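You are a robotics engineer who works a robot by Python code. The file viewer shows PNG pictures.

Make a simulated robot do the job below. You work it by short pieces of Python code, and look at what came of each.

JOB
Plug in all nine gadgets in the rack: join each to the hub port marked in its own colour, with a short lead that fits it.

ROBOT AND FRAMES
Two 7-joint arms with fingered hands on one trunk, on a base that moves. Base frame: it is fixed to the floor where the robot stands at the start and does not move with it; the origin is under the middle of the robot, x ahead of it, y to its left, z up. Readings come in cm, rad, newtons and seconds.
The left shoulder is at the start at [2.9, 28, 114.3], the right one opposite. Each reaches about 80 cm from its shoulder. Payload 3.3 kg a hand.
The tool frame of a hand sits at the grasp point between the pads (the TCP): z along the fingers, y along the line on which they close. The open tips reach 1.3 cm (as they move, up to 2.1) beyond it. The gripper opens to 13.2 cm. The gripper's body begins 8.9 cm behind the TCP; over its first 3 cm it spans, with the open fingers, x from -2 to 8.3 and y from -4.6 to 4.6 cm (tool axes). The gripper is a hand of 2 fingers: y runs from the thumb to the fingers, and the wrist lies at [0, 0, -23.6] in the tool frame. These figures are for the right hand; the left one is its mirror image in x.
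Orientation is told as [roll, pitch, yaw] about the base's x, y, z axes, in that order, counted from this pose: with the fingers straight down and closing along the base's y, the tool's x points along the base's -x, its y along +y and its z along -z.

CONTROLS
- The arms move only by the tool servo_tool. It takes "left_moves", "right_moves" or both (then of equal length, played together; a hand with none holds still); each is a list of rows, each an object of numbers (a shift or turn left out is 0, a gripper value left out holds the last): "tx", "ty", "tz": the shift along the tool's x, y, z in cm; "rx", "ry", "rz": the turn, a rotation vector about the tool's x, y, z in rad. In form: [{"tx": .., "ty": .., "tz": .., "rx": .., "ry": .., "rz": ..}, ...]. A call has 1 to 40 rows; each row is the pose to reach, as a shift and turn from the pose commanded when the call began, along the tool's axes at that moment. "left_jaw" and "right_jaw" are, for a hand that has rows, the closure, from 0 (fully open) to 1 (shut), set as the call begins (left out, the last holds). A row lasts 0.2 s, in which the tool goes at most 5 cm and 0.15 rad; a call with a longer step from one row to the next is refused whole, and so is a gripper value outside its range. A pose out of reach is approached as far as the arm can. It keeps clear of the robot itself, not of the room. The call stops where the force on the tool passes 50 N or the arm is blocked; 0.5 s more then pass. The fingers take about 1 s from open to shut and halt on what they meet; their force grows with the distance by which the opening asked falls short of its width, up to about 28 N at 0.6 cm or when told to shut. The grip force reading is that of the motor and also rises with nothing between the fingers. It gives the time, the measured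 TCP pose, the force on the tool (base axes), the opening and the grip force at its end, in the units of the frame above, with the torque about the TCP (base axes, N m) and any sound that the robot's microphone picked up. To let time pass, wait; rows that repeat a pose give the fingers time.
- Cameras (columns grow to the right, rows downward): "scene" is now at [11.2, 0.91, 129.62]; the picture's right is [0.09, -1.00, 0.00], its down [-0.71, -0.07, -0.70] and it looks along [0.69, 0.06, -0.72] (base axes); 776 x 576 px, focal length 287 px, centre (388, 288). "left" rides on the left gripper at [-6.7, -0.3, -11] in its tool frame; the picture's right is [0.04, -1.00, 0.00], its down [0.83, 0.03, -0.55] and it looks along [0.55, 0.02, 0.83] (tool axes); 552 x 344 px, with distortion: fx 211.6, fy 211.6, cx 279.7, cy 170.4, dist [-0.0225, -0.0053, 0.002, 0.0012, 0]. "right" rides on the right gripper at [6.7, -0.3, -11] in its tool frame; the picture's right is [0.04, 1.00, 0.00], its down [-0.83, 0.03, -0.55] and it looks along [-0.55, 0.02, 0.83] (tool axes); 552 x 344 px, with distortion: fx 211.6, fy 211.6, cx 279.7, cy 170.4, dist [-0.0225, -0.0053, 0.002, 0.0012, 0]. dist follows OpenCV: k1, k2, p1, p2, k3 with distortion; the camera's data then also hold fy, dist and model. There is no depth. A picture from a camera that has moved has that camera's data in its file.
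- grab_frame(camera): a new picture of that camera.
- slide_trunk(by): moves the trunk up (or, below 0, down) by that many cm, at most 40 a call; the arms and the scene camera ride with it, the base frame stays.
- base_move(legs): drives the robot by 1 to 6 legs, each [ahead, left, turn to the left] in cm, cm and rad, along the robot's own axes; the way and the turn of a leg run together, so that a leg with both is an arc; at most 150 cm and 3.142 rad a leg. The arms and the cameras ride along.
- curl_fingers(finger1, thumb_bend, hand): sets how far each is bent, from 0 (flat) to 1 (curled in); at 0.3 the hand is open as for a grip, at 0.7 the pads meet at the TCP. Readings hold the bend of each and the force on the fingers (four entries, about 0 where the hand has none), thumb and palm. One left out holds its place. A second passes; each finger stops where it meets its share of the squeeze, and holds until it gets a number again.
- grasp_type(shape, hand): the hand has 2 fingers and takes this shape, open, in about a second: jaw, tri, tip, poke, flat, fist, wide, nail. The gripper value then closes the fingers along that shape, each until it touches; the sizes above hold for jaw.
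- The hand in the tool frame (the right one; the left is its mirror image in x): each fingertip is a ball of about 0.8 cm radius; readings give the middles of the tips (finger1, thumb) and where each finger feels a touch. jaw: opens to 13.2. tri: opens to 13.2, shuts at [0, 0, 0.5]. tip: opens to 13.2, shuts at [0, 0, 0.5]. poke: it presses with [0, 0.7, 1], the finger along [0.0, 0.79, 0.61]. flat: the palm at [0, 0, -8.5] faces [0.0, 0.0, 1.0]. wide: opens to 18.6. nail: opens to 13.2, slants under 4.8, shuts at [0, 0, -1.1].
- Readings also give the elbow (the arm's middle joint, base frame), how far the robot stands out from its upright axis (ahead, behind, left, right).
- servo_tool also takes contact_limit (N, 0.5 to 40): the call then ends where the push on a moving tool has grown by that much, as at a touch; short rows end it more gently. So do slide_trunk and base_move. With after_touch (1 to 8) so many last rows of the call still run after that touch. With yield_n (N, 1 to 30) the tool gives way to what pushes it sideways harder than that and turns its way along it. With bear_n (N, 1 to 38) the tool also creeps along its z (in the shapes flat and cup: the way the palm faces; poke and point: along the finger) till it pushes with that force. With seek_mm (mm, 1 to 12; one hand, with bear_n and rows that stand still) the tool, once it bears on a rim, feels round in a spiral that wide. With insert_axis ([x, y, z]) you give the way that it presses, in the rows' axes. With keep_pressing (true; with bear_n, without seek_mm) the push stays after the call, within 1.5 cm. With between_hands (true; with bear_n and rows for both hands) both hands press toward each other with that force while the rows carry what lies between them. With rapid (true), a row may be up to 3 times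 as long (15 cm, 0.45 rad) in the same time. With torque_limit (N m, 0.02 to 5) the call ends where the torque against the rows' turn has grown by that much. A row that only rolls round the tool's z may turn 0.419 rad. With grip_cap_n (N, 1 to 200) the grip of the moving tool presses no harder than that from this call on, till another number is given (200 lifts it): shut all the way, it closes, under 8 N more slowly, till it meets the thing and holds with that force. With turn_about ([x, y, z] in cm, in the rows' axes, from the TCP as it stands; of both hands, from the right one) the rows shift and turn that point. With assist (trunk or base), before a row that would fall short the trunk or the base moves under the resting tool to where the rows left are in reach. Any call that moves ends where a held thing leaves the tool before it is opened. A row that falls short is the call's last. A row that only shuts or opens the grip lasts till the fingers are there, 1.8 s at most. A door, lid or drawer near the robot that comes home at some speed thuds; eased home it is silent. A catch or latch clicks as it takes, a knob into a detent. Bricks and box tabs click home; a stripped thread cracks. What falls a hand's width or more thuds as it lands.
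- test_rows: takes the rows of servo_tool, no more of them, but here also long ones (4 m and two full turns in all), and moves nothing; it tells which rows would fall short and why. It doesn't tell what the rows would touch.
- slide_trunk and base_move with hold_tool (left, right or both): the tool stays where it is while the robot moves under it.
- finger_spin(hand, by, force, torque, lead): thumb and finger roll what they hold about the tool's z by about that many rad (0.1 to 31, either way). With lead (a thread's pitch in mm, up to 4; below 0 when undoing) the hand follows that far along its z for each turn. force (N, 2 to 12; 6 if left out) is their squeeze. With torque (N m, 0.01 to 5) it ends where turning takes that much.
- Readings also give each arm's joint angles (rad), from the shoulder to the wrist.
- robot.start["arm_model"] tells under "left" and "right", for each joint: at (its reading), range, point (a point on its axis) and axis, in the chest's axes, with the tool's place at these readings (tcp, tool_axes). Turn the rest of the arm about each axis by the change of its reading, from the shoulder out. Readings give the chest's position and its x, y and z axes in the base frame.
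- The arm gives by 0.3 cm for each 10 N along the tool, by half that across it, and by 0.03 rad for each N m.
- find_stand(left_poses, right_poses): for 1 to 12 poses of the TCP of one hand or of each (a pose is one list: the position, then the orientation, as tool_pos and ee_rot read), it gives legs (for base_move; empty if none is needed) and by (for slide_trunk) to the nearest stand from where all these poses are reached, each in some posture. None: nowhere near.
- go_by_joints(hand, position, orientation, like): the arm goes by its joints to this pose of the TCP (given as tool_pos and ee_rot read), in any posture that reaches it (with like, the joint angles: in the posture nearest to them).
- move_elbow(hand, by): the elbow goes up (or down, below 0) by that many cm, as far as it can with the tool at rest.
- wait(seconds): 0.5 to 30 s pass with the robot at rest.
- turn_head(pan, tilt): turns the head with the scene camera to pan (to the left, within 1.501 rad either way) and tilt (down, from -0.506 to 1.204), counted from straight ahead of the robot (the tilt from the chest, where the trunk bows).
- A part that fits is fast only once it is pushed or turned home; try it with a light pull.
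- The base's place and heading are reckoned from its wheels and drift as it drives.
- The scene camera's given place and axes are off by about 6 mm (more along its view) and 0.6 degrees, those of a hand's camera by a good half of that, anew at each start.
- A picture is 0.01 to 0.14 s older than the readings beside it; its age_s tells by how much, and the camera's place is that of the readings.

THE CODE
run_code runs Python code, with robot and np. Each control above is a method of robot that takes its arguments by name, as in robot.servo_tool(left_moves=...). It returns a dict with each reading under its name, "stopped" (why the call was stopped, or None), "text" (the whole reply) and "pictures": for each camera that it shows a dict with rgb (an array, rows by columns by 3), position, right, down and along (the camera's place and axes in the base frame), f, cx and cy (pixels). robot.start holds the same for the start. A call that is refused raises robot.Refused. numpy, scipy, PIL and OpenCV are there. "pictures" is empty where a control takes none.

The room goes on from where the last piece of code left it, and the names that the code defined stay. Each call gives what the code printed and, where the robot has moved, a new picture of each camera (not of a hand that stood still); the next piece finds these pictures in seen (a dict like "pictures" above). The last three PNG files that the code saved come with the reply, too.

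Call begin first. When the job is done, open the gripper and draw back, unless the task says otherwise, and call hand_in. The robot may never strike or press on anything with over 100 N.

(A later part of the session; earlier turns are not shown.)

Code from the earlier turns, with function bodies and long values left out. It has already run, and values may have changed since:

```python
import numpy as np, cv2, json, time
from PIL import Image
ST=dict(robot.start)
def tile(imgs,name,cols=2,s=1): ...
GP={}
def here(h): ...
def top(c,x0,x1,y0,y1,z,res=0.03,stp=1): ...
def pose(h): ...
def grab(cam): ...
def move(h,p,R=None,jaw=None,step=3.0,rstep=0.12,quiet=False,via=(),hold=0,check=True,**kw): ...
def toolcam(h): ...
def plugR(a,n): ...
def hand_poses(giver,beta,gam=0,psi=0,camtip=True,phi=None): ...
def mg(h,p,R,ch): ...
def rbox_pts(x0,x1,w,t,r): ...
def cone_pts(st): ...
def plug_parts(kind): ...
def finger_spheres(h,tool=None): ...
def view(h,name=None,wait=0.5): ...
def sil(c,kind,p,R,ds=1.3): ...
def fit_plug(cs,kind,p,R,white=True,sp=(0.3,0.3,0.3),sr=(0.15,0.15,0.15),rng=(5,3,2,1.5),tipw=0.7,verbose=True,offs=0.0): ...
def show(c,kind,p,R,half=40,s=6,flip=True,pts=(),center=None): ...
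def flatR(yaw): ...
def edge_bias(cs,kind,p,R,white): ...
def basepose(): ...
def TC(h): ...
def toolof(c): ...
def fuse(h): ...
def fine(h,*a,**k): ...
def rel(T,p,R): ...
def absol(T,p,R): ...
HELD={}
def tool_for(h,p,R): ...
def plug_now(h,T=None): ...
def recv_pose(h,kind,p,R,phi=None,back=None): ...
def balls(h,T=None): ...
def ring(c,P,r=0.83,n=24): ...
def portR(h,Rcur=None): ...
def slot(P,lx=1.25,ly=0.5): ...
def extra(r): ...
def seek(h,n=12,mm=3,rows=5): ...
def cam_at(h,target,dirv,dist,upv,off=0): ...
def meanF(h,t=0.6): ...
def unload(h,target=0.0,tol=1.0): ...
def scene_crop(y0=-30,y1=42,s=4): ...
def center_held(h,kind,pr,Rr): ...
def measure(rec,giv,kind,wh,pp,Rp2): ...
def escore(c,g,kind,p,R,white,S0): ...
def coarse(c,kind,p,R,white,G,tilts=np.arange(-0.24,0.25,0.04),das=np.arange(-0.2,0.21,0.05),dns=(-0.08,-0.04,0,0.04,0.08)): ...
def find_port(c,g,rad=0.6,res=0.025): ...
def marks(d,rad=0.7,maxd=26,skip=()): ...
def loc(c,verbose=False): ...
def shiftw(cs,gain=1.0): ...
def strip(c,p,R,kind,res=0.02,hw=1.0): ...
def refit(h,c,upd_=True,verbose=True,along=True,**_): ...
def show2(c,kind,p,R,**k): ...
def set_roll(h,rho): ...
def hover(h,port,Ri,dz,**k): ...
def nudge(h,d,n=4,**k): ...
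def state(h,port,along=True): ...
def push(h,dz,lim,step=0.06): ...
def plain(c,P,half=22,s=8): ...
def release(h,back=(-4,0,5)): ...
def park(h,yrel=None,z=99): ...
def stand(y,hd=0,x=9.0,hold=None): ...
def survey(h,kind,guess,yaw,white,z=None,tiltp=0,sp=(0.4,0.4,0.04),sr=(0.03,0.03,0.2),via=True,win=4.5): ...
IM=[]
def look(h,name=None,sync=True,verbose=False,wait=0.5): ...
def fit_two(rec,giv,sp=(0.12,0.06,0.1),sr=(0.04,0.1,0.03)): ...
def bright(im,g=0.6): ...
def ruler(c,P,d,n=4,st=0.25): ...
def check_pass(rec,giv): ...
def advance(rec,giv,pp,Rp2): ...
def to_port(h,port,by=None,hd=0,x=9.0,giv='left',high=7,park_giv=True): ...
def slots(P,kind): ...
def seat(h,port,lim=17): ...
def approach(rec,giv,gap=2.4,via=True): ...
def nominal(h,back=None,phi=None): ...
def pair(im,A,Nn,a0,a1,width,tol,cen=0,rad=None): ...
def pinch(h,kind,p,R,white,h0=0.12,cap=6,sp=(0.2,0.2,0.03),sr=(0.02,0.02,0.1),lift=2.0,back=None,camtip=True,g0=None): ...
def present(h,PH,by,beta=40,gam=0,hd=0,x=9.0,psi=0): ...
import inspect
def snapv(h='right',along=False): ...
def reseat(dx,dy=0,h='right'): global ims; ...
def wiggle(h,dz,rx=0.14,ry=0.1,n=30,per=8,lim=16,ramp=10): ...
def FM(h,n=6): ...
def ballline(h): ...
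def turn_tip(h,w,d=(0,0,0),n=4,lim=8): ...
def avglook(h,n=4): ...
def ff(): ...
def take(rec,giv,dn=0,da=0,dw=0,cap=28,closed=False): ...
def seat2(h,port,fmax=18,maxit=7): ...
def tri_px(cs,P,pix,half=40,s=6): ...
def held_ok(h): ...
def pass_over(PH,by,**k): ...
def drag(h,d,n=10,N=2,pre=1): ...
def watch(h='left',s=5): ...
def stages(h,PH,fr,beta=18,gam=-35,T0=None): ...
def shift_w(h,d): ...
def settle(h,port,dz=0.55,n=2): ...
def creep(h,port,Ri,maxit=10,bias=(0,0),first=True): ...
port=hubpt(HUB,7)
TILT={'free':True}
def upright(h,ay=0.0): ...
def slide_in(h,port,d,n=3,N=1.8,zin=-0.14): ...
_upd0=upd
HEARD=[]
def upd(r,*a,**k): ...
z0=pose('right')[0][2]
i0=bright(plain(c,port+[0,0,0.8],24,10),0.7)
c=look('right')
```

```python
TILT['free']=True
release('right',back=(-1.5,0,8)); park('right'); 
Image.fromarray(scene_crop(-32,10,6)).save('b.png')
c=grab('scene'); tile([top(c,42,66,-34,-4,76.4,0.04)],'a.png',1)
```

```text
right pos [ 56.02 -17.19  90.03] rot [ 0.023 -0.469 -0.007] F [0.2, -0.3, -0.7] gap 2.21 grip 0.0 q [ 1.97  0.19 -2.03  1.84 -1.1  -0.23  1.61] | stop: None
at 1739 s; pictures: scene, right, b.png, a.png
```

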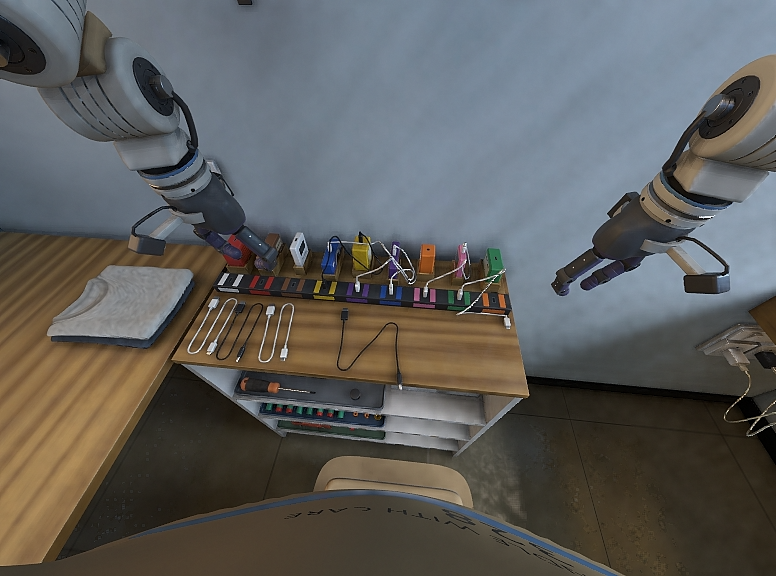

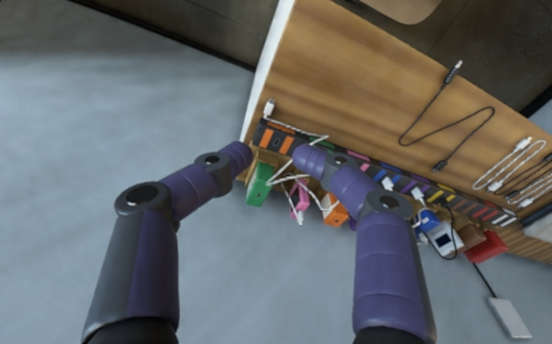

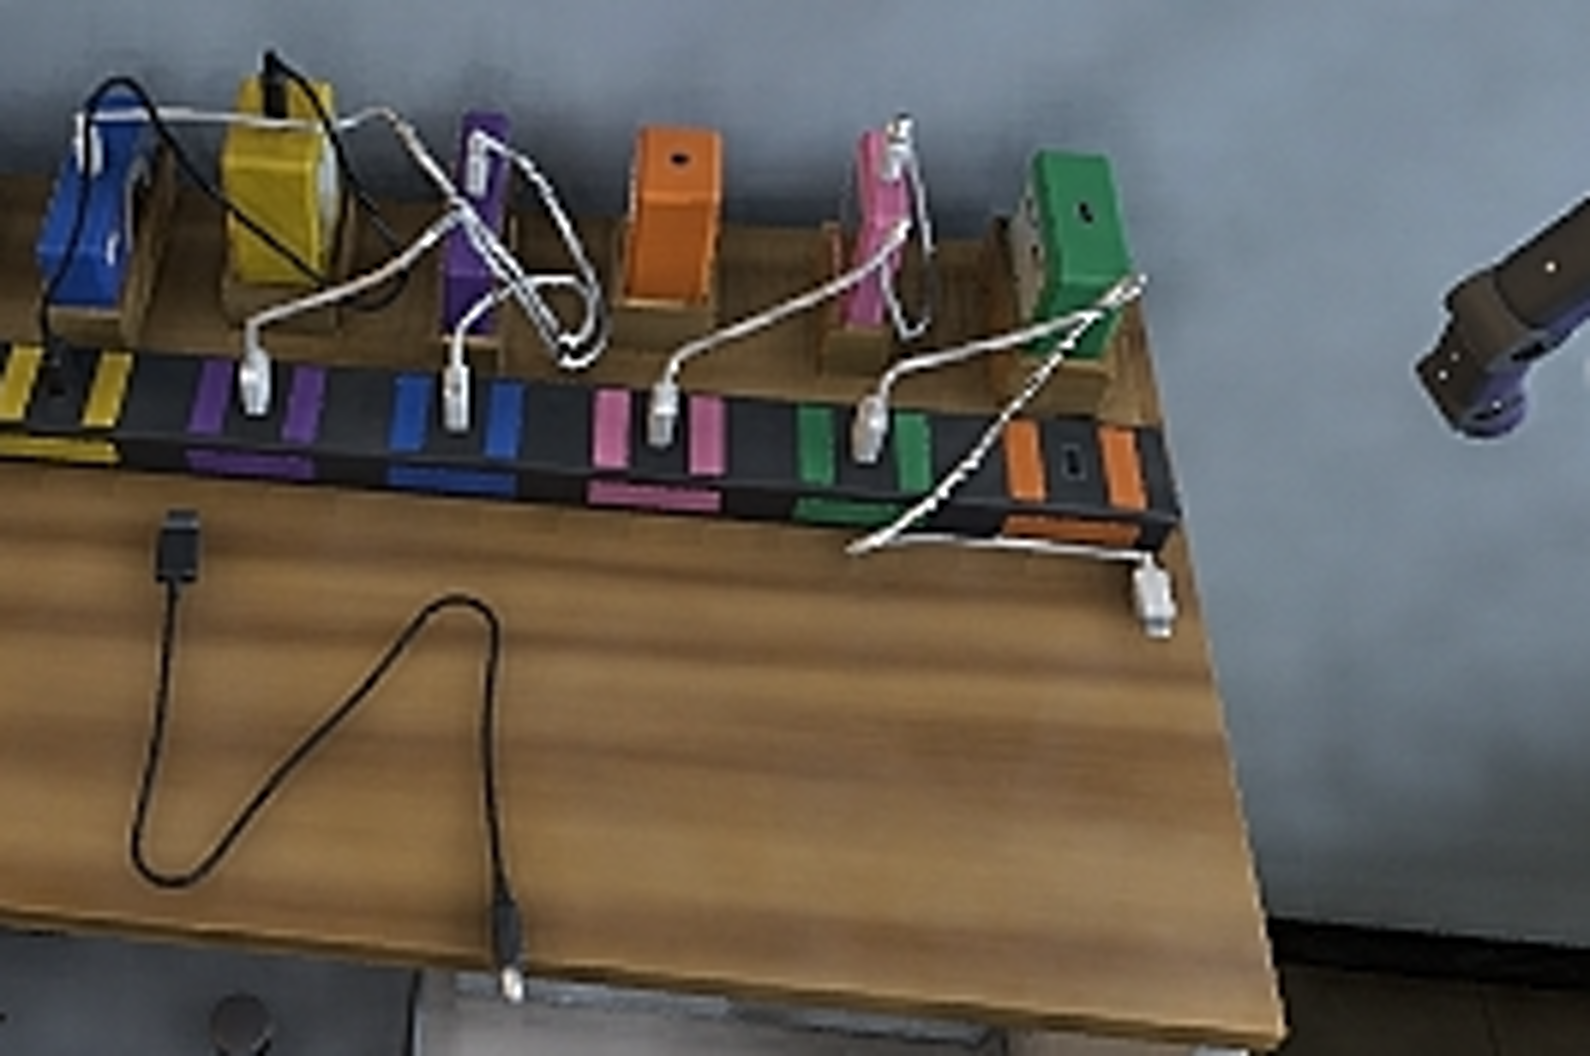

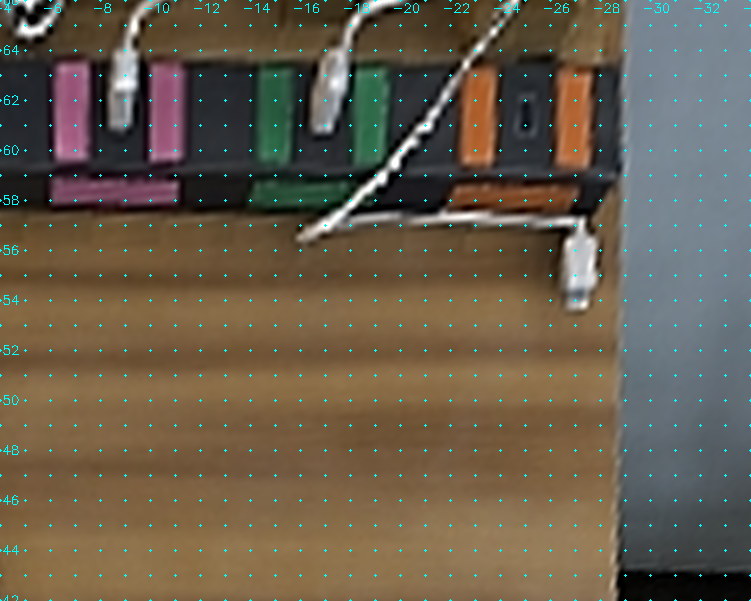

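```python
stand(-35)
pp,Rp=survey('left','C',(54.2,-27.3),178,True,sp=(0.6,0.6,0.04),sr=(0.05,0.05,0.3))
```

```text
base [  9.227 -34.408  -0.011] None
drift [0. 0. 0.] 0
left pos [ 54.5  -27.32  79.27] rot [-0.001 -0.001  3.106] F [-0.1, 0.0, 0.4] gap 1.63 grip 0.2 q [ 1.69 -0.15 -2.2   1.04 -1.03  0.39  1.25] | stop: None
fit C p [ 54.29  -27.248  76.38 ] a [-0.997  0.034 -0.063] n [-0.065 -0.06   0.996] d [-0.088 -0.055  0.02  -0.063  0.063  0.003] pts [70] rms 0.35 offs
at 1755 s; pictures: scene, right, left, a.png
```

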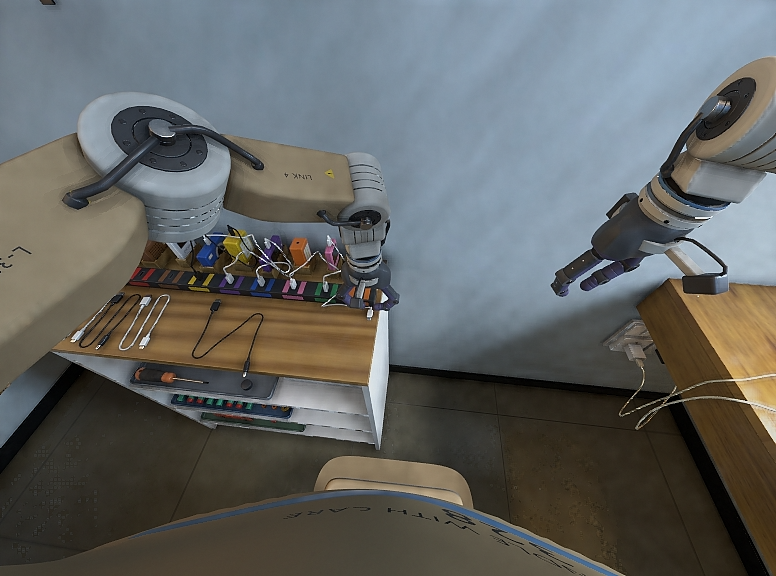

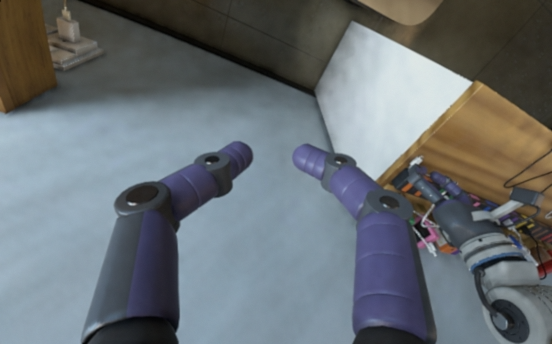

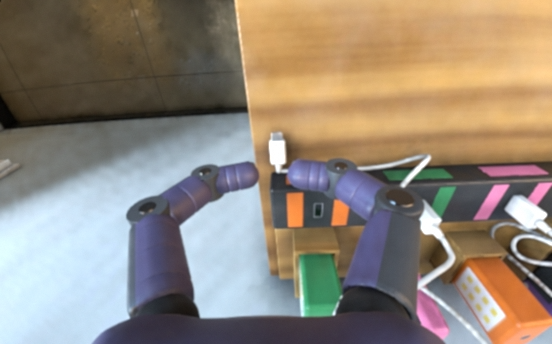

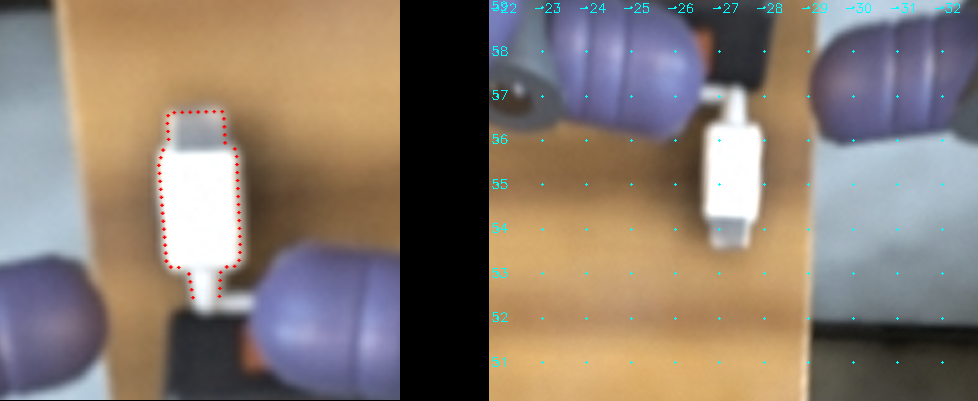

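```python
psrc=inspect.getsource(pinch).replace("g0=None):","g0=None,press=0):").replace("jaw(h,1.0,n=6,grip_cap_n=cap,quiet=True)","""if press:
        jaw(h,None,n=4,bear_n=press,quiet=True); print('pressed z %.2f'%pose(h)[0][2],ST[h+'_wrist_force']); jaw(h,1.0,n=7,grip_cap_n=cap,bear_n=press,quiet=True); CMD.pop(h,None)
    else: jaw(h,1.0,n=6,grip_cap_n=cap,quiet=True)""").replace("    if kind=='B' and h+'_touch' in ST:","    if press: pr[0][2]=min(pr[0][2],-0.65)\n    if kind=='B' and h+'_touch' in ST:")
exec(psrc)
pinch('left','C',pp,Rp,True,h0=0.05,back=0.52,sr=(0.05,0.05,0.1),lift=1.5,press=2.5)
W=[watch()]
T=here('left'); move('left',(50,-22,T[0][2]),None,step=0.8,quiet=True); W.append(watch())
tile(IM+W,'a.png',4)
```

```text
before closing [-0.561 -0.078 -0.398] tcp z 75.99
pressed z 75.77 [0.7, -0.1, 2.4]
held [-0.419  0.006 -0.673] [-0.995  0.025  0.098] gap 0.98 [3.9, 0.1, 0.0, 0.0, 3.9, 0.1] [[0.0, 0.56, -1.11], [-0.03, -0.65, -1.12]]
in hand [-0.418  0.017 -0.678] a [-0.994  0.032  0.1  ] n [-0.101 -0.026 -0.995] gap 0.98 [3.8, 3.9] [[0.02, 0.55, -1.15], [0.05, -0.55, -1.18]]
in hand [-0.422  0.022 -0.676] a [-0.996  0.028  0.081] n [-0.082 -0.036 -0.996] gap 0.98 [3.9, 3.9] [[0.06, 0.62, -1.07], [-0.03, -0.6, -1.17]]
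at 1767 s; pictures: scene, left, a.png
```

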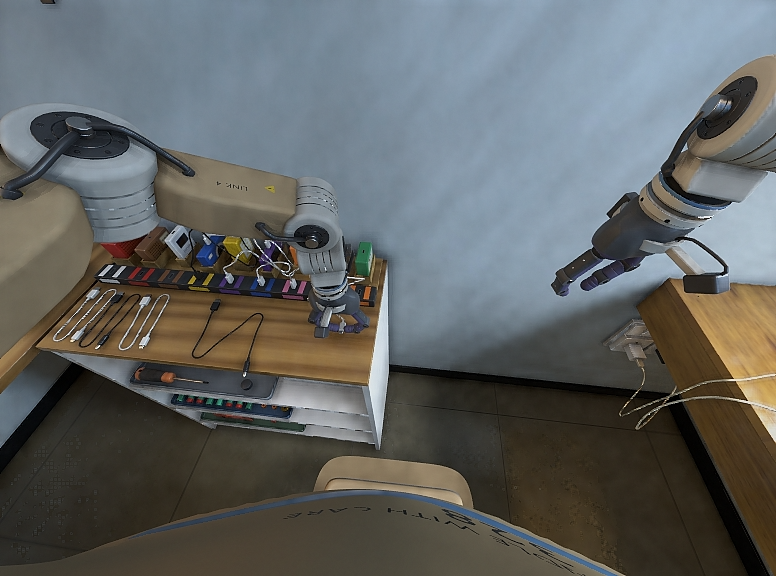

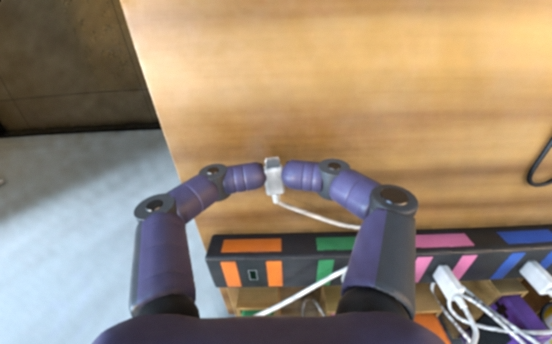

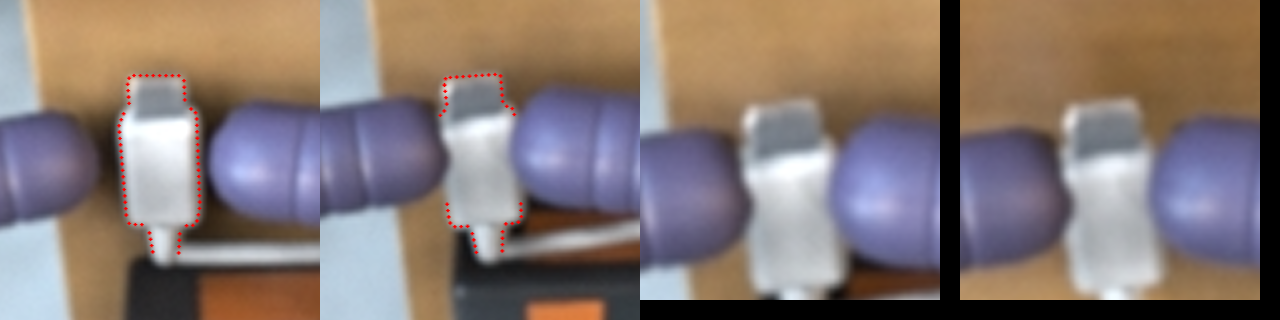

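```python
def deepen(h='left',z=-1.0):
    kind,pr,Rr_,wh=HELD[h]; v=pr-TC(h)[0]; HELD[h]=(kind,pr+v*(z-pr[2])/v[2],Rr_,wh); print(HELD[h][1])
deepen()
stand(-27,hold='left')
SG=stages('left',(49.5,-21,90.5),(0.25,0.5,0.75,1.0))
move('left',*SG[-1],via=SG[:-1],step=1.0,rstep=0.07,quiet=True); watch()
if not held_ok('left'): raise Exception('lost')
approach('right','left'); advance('right','left',*plug_now('left')); tile(IM,'a.png',2,s=1.4)
```

```text
[-0.626 -0.002 -1.   ]
base [  9.068 -26.884   0.001] None
in hand [-0.66   0.028 -0.989] a [-0.999 -0.015  0.042] n [-0.042 -0.035 -0.999] gap 0.86 [4.5, 4.5] [[0.02, 0.71, -1.07], [0.01, -0.51, -1.19]]
ball mid in plug frame [-1.425 -0.014  0.171]
at 1782 s; pictures: scene, right, left, a.png
```

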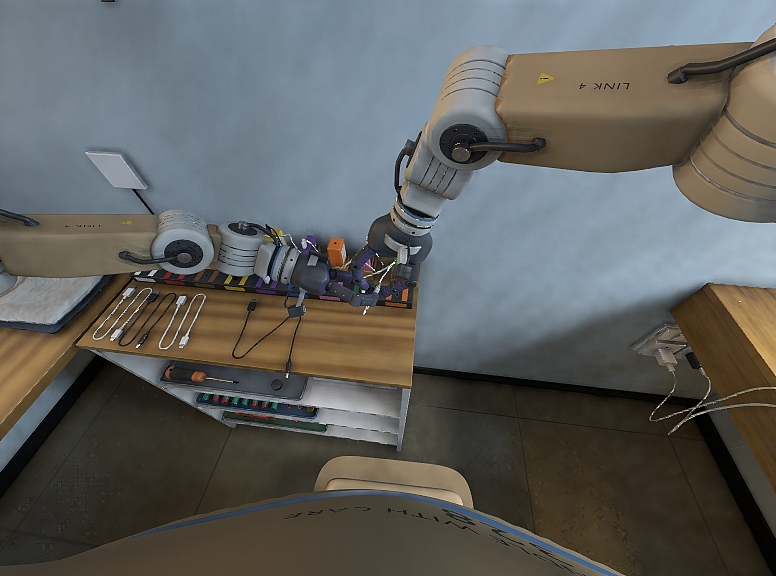

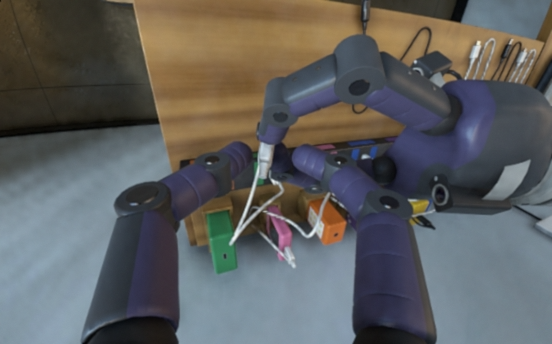

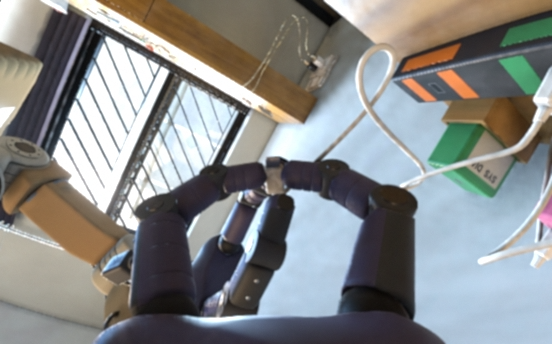

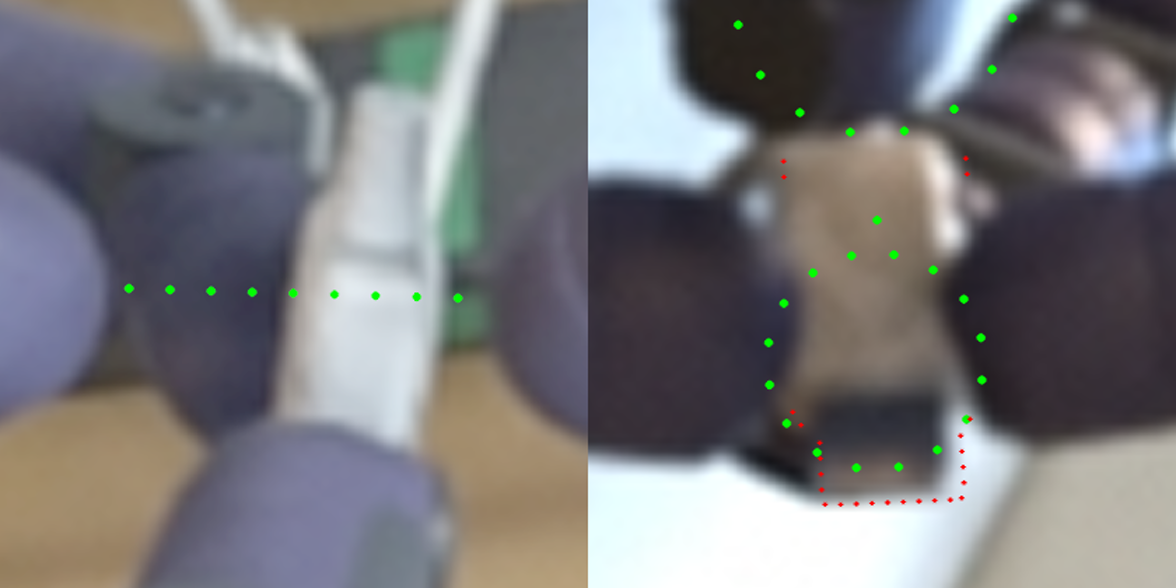

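```python
def adjust(dn=0,da=0,dw=0):
    pp,Rp2=plug_now('left'); T=here('right')
    nudge('right',dn*T[1][:,1]+da*Rp2[:,0]+dw*Rp2[:,1]*np.sign(Rp2[0,1]))
    check_pass('right','left'); tile(IM,'a.png',2,s=1.4)
adjust(-0.33,0,-0.28)
```

```text
ball mid in plug frame [-1.499  0.238 -0.091]
at 1785 s; pictures: scene, right, a.png
```

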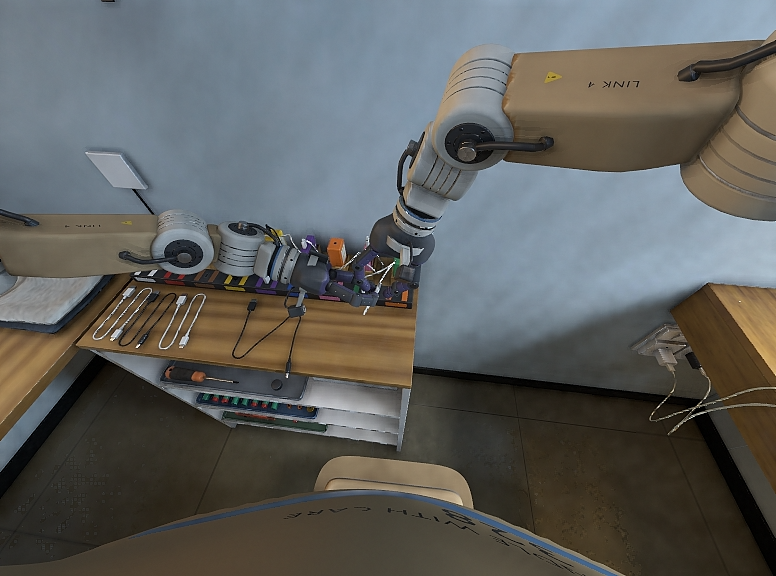

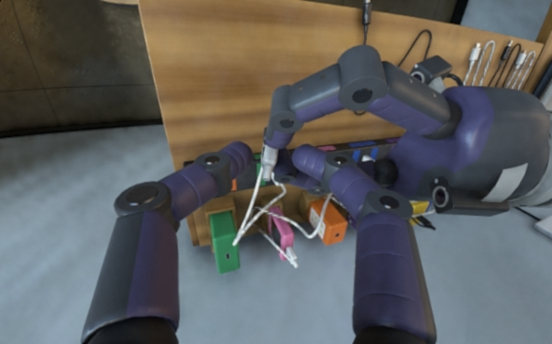

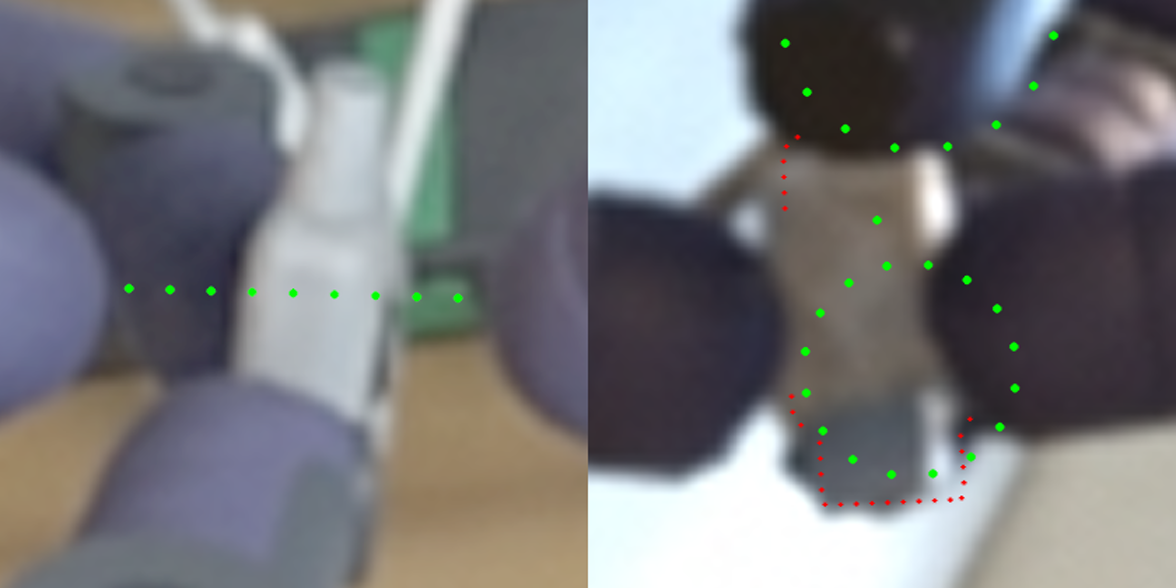

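```python
ff(); take('right','left',dn=-0.08); ff()
```

```text
right 2.21 [0.0, 0.1, 0.0, 0.0, 0.1, 0.0] None [[0.0, 1.88, 0.49], [-0.02, -2.04, 0.49]]
left 0.81 [4.6, 0.0, 0.0, 0.0, 4.6, 0.0] [[-0.03, 0.56, -1.0], [0.01, -0.68, -0.99]] [[0.06, 1.12, -1.19], [-0.01, -1.31, -1.14]]
closed [6.7, 0.1, 0.0, 0.0, 6.3, 0.1] [[0.08, 0.44, 0.61], [-0.17, -0.3, 0.41]]
firm 0.4 [25.5, 0.0, 0.0, 0.1, 25.4, 0.0] [[-0.03, 0.4, 0.43], [0.01, -0.26, 0.38]]
lean change -0.043 shift seen [-0.005 -0.099 -0.001]
refit front 111 w0.76 relief 87 w0.52 a [-0.504  0.289 -0.814] ball [-1.359  0.    -0.063]
right 0.4 [25.4, 0.1, 0.2, 0.0, 25.4, 0.0] [[0.02, 0.48, 0.38], [-0.01, -0.29, 0.42]] [[-0.04, 0.82, 0.47], [-0.03, -0.82, 0.33]]
left 3.14 [0.1, 0.0, 0.0, 0.0, 0.0, 0.0] None [[-0.01, 2.38, -1.09], [-0.03, -2.49, -1.19]]
at 1795 s; pictures: scene, right, left, a.png
```

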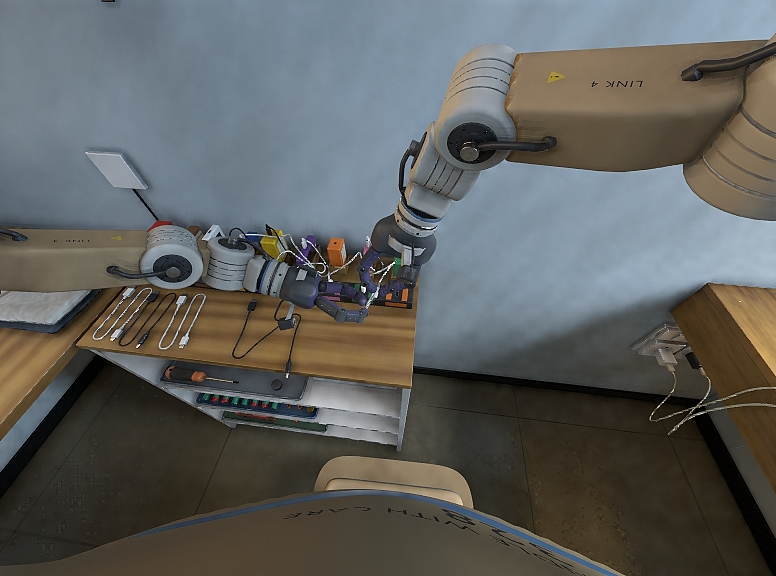

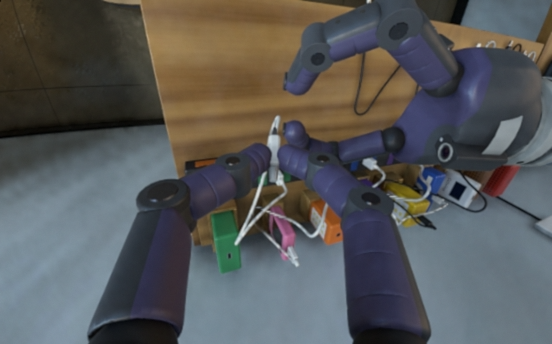

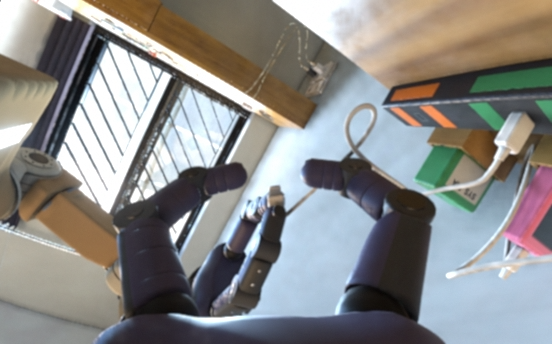

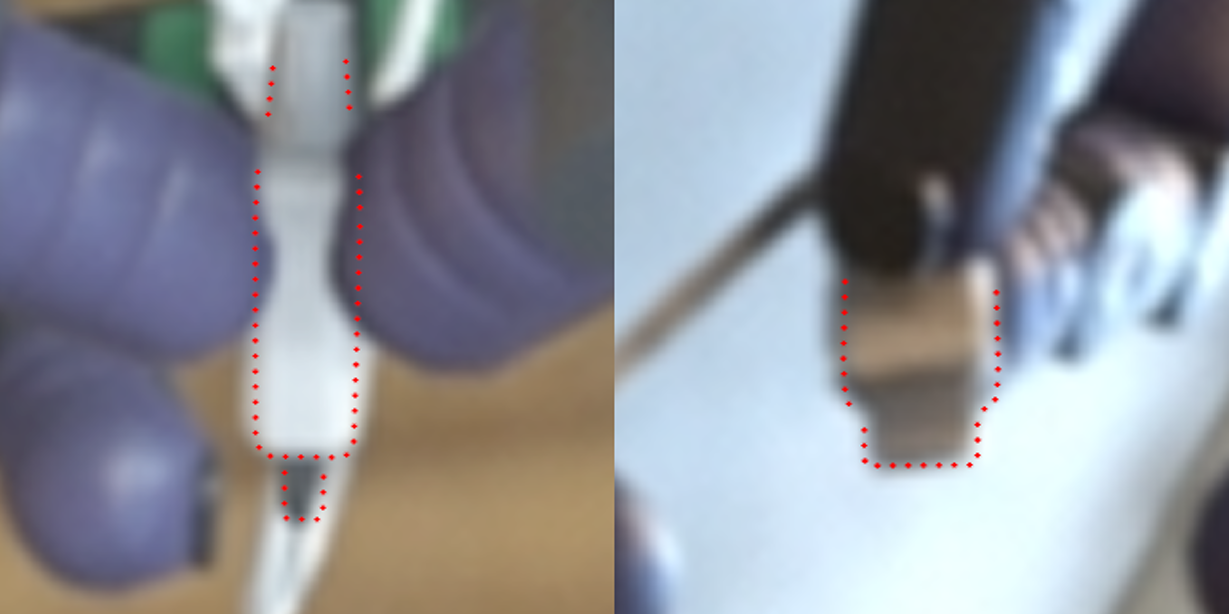

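```python
shift_w('right',0.06)
port=GP['green'].copy()
Ri=to_port('right',port,by=-16)
Ri=settle('right',port,n=2)
```

```text
base [  8.83  -16.274   0.   ] None
refit front 86 w0.64 relief 76 w0.52 a [ 0.004 -0.033 -0.999] ball [-1.4    0.06  -0.033]
tip-port [-0.154 -0.178  1.217] nm 2
refit front 88 w0.64 relief 74 w0.52 a [-0.    -0.007 -1.   ] ball [-1.404  0.06  -0.037]
refit front 81 w0.64 relief 73 w0.52 a [-0.006 -0.    -1.   ] ball [-1.389  0.06  -0.035]
tip-port [-0.028  0.045  0.547] nm 2
at 1815 s; pictures: scene, right, left, a.png
```

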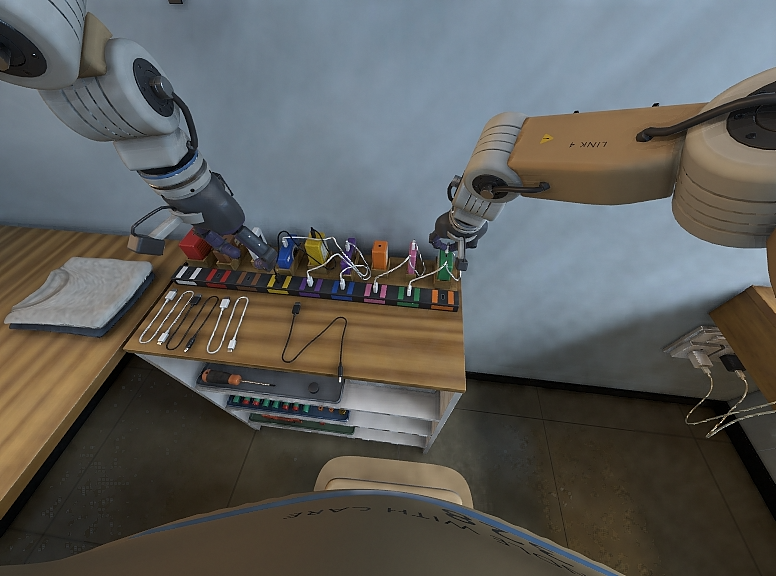

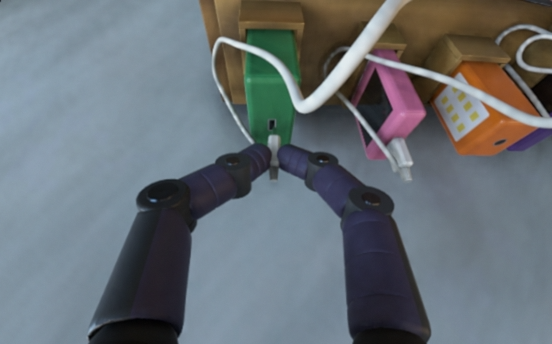

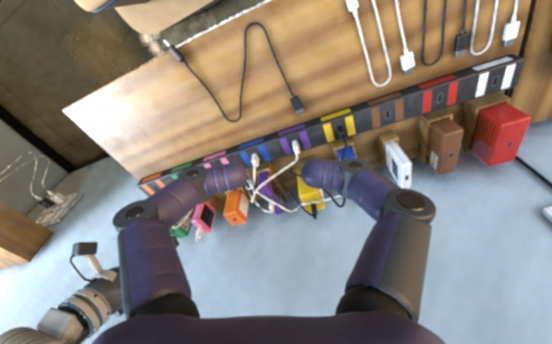

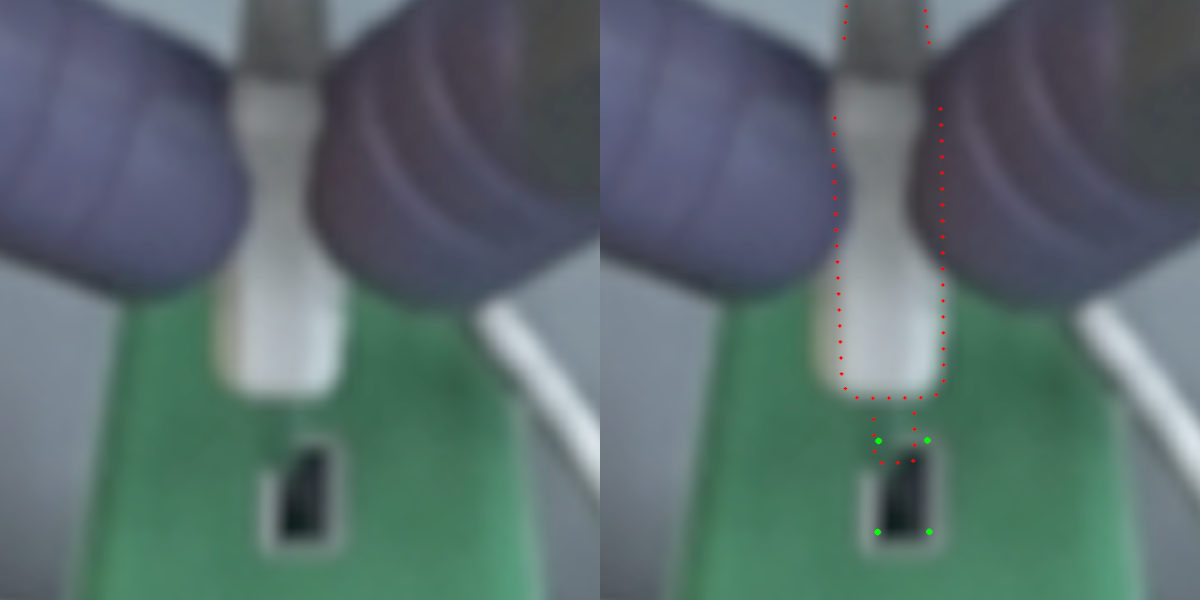

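```python
TILT['free']=False
creep('right',port,Ri,bias=(-0.06,-0.07))
```

```text
tip-port [-0.026  0.044  0.548] tilt -0.000 F [0.03, -0.29, 0.09] nm 2
tip-port [0.073 0.053 0.282] tilt -0.000 F [0.23, 0.34, 0.11] nm 2
tip-port [-0.377 -0.14   0.244] tilt 0.005 F [-0.1, -0.39, -0.47] nm 1
tip-port [ 0.048 -0.023  0.417] tilt 0.000 F [-0.17, -0.29, -0.23] nm 2
tip-port [-0.268 -0.155  0.221] tilt 0.004 F [-0.22, -0.24, -0.09] nm 1
tip-port [-0.177 -0.1    0.172] tilt 0.005 F [-0.12, -0.12, -0.06] nm 1
tip-port [-0.152 -0.17   0.189] tilt 0.005 F [0.2, 0.0, 0.38] nm 1
tip-port [-0.155 -0.148  0.138] tilt 0.005 F [-0.13, -0.1, -0.01] nm 1
tip-port [-0.017  0.04   0.112] tilt 0.003 F [-0.13, 0.0, 1.14] nm 1
tip-port [-0.03  -0.064  0.068] tilt 0.005 F [-0.92, 0.56, 3.59] nm 1
at 1830 s; pictures: scene, right, a.png
```

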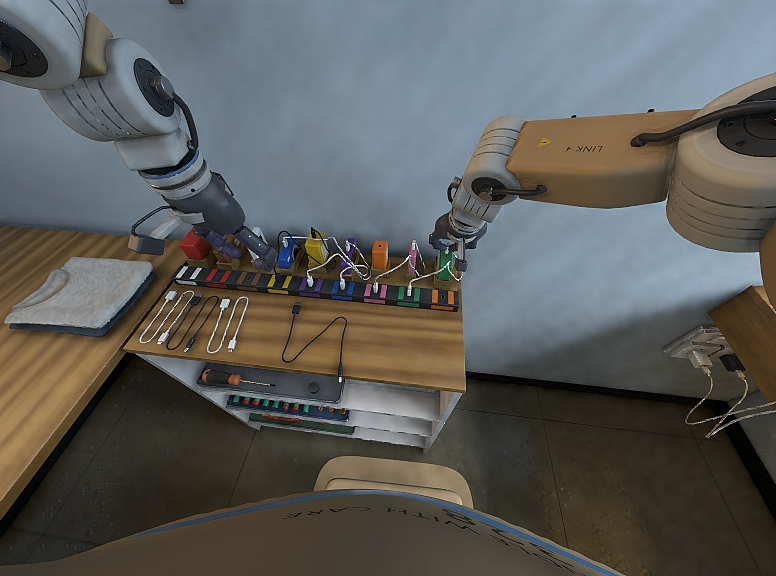

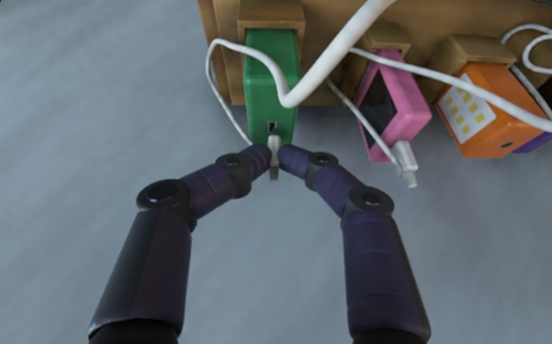

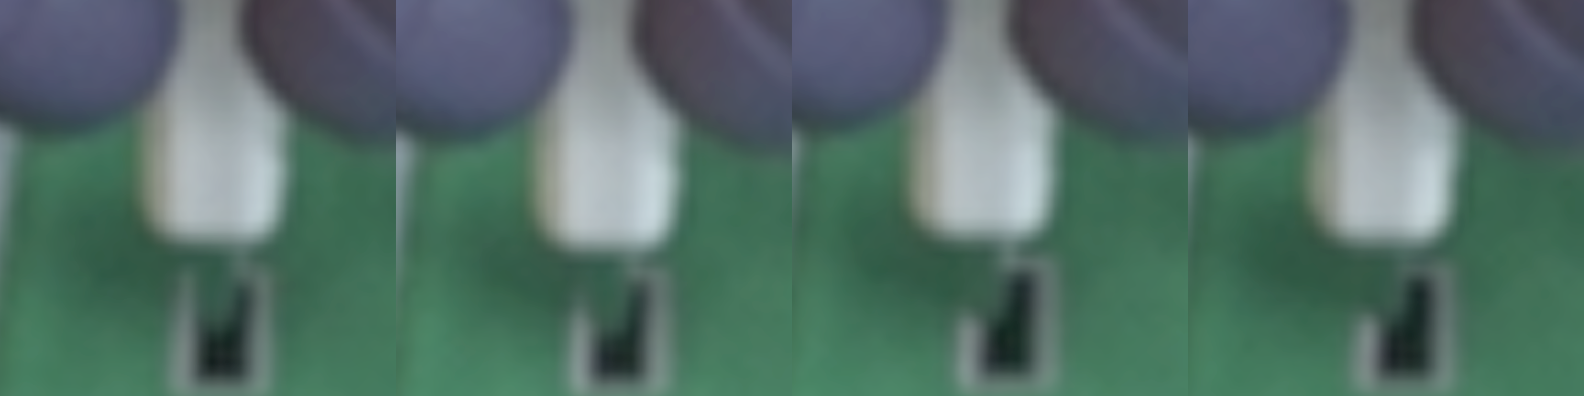

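```python
def peek(h='right',half=20,s=11):
    c=look(h); T=c['T']; p,R=plug_now(h,T); print('F',ST[h+'_mean force'],'z %.2f'%pose(h)[0][2],'nm',c['nm'])
    return bright(plain(c,p+0.3*R[:,0],half,s),0.7)
def steps(ds,h='right',lim=3):
    ims=[]
    for d in ds: nudge(h,np.array(d,float),contact_limit=lim); ims.append(peek(h))
    tile(ims,'a.png',4)
print(pose('right')[0])
steps([(0,0,0.3),(-0.42,-0.13,0)])
```

```text
[ 67.543 -24.715  86.321]
F [0.04, -0.57, -0.07] z 86.43 nm 2
F [0.29, 0.51, 0.15] z 86.38 nm 1
at 1833 s; pictures: scene, right, a.png
```

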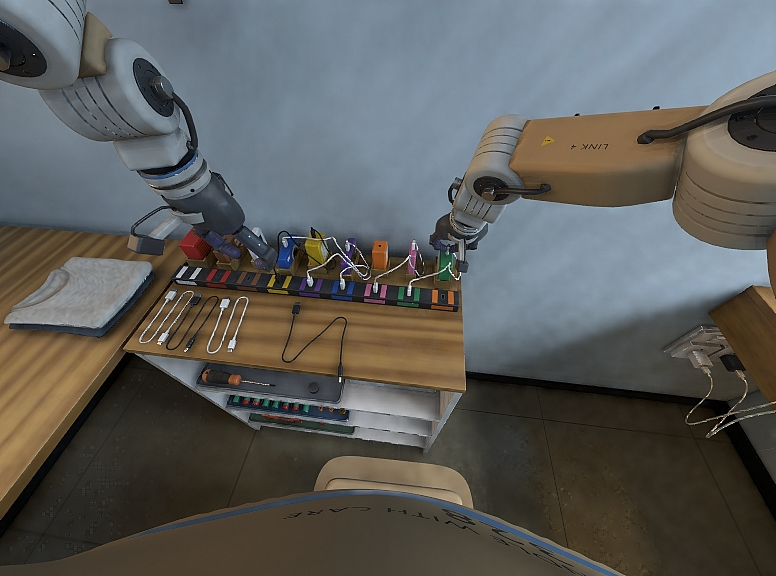

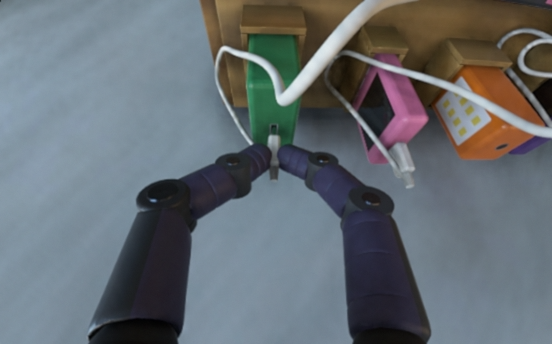

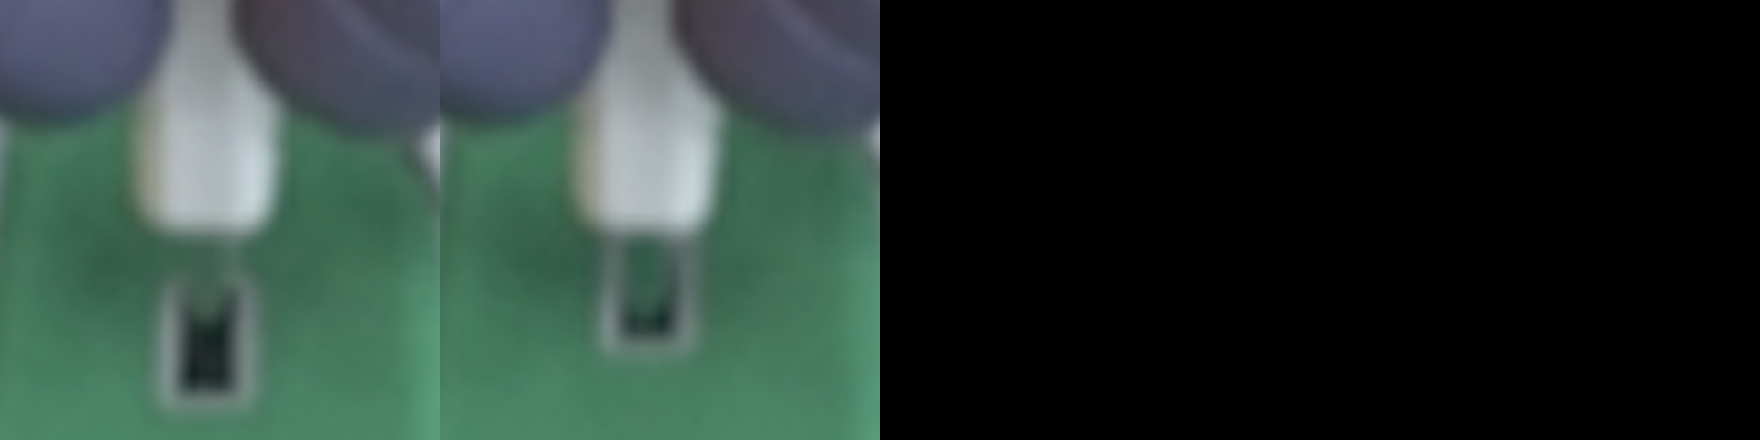

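```python
steps([(-0.02,0,-0.12),(0,0,-0.12)])
```

```text
F [0.32, 0.41, 2.33] z 86.32 nm 1
F [-0.06, 0.2, 1.95] z 86.32 nm 1
at 1836 s; pictures: scene, a.png
```

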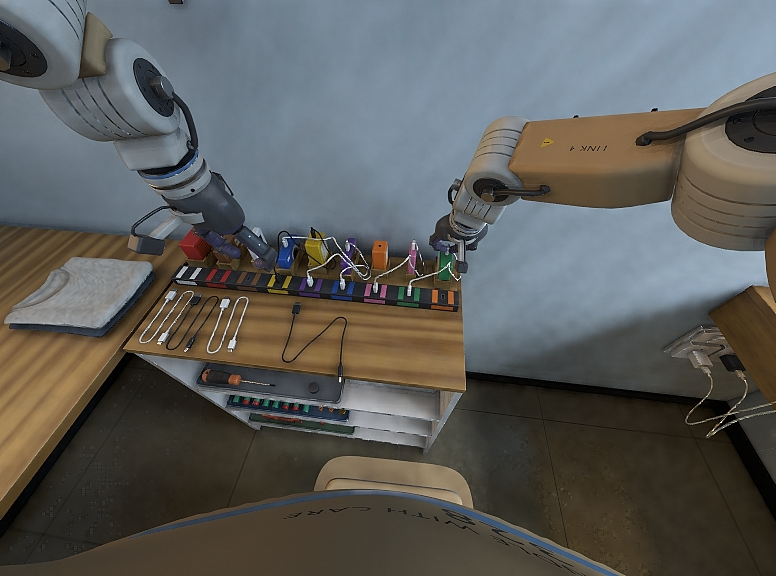

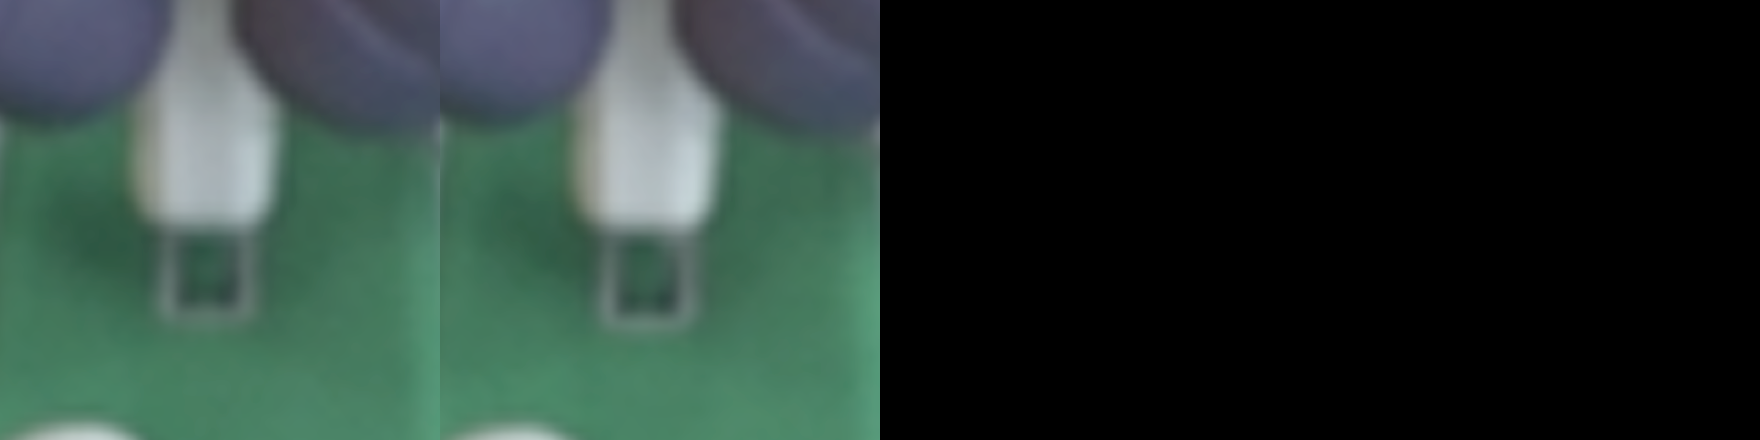

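```python
s2=inspect.getsource(seat2).replace("ims=[]; snap=False;","ims=[]; snap=False; HEARD.clear();").replace("z=pose(h)[0][2]\n","z=pose(h)[0][2]; snap=any('snap' in s for s in HEARD)\n").replace("nudge(h,np.array([lat[0],lat[1],-dz]),n=max(4,int(dz/0.06)),contact_limit=max(tgt-F[2],0)+6)","nudge(h,np.array([lat[0],lat[1],-dz]),n=max(4,int(dz/0.06)),contact_limit=max(tgt-F[2],0)+8)")
exec(s2)
SKIP={'green'}
ok=seat2('right',port)
```

```text
step 0 F [0.11 0.45 1.96] M [-0.02  0.    0.03] sunk 0.00 
  step 1 F [ 0.5   -1.213  5.543] M [-0.013 -0.027 -0.003] sunk 0.14 
  step 2 F [0.05 0.84 9.31] M [ 0.02  -0.013  0.017] sunk 0.37 
   >> heard: snap
  step 3 F [-1.54 -0.02 11.96] M [ 0.02 -0.08  0.01] sunk 0.84 SNAP
  step 4 F [-1.22  0.27 14.19] M [ 0.02 -0.05 -0.02] sunk 0.88 SNAP
SNAP
at 1847 s; pictures: scene, right, a.png
```

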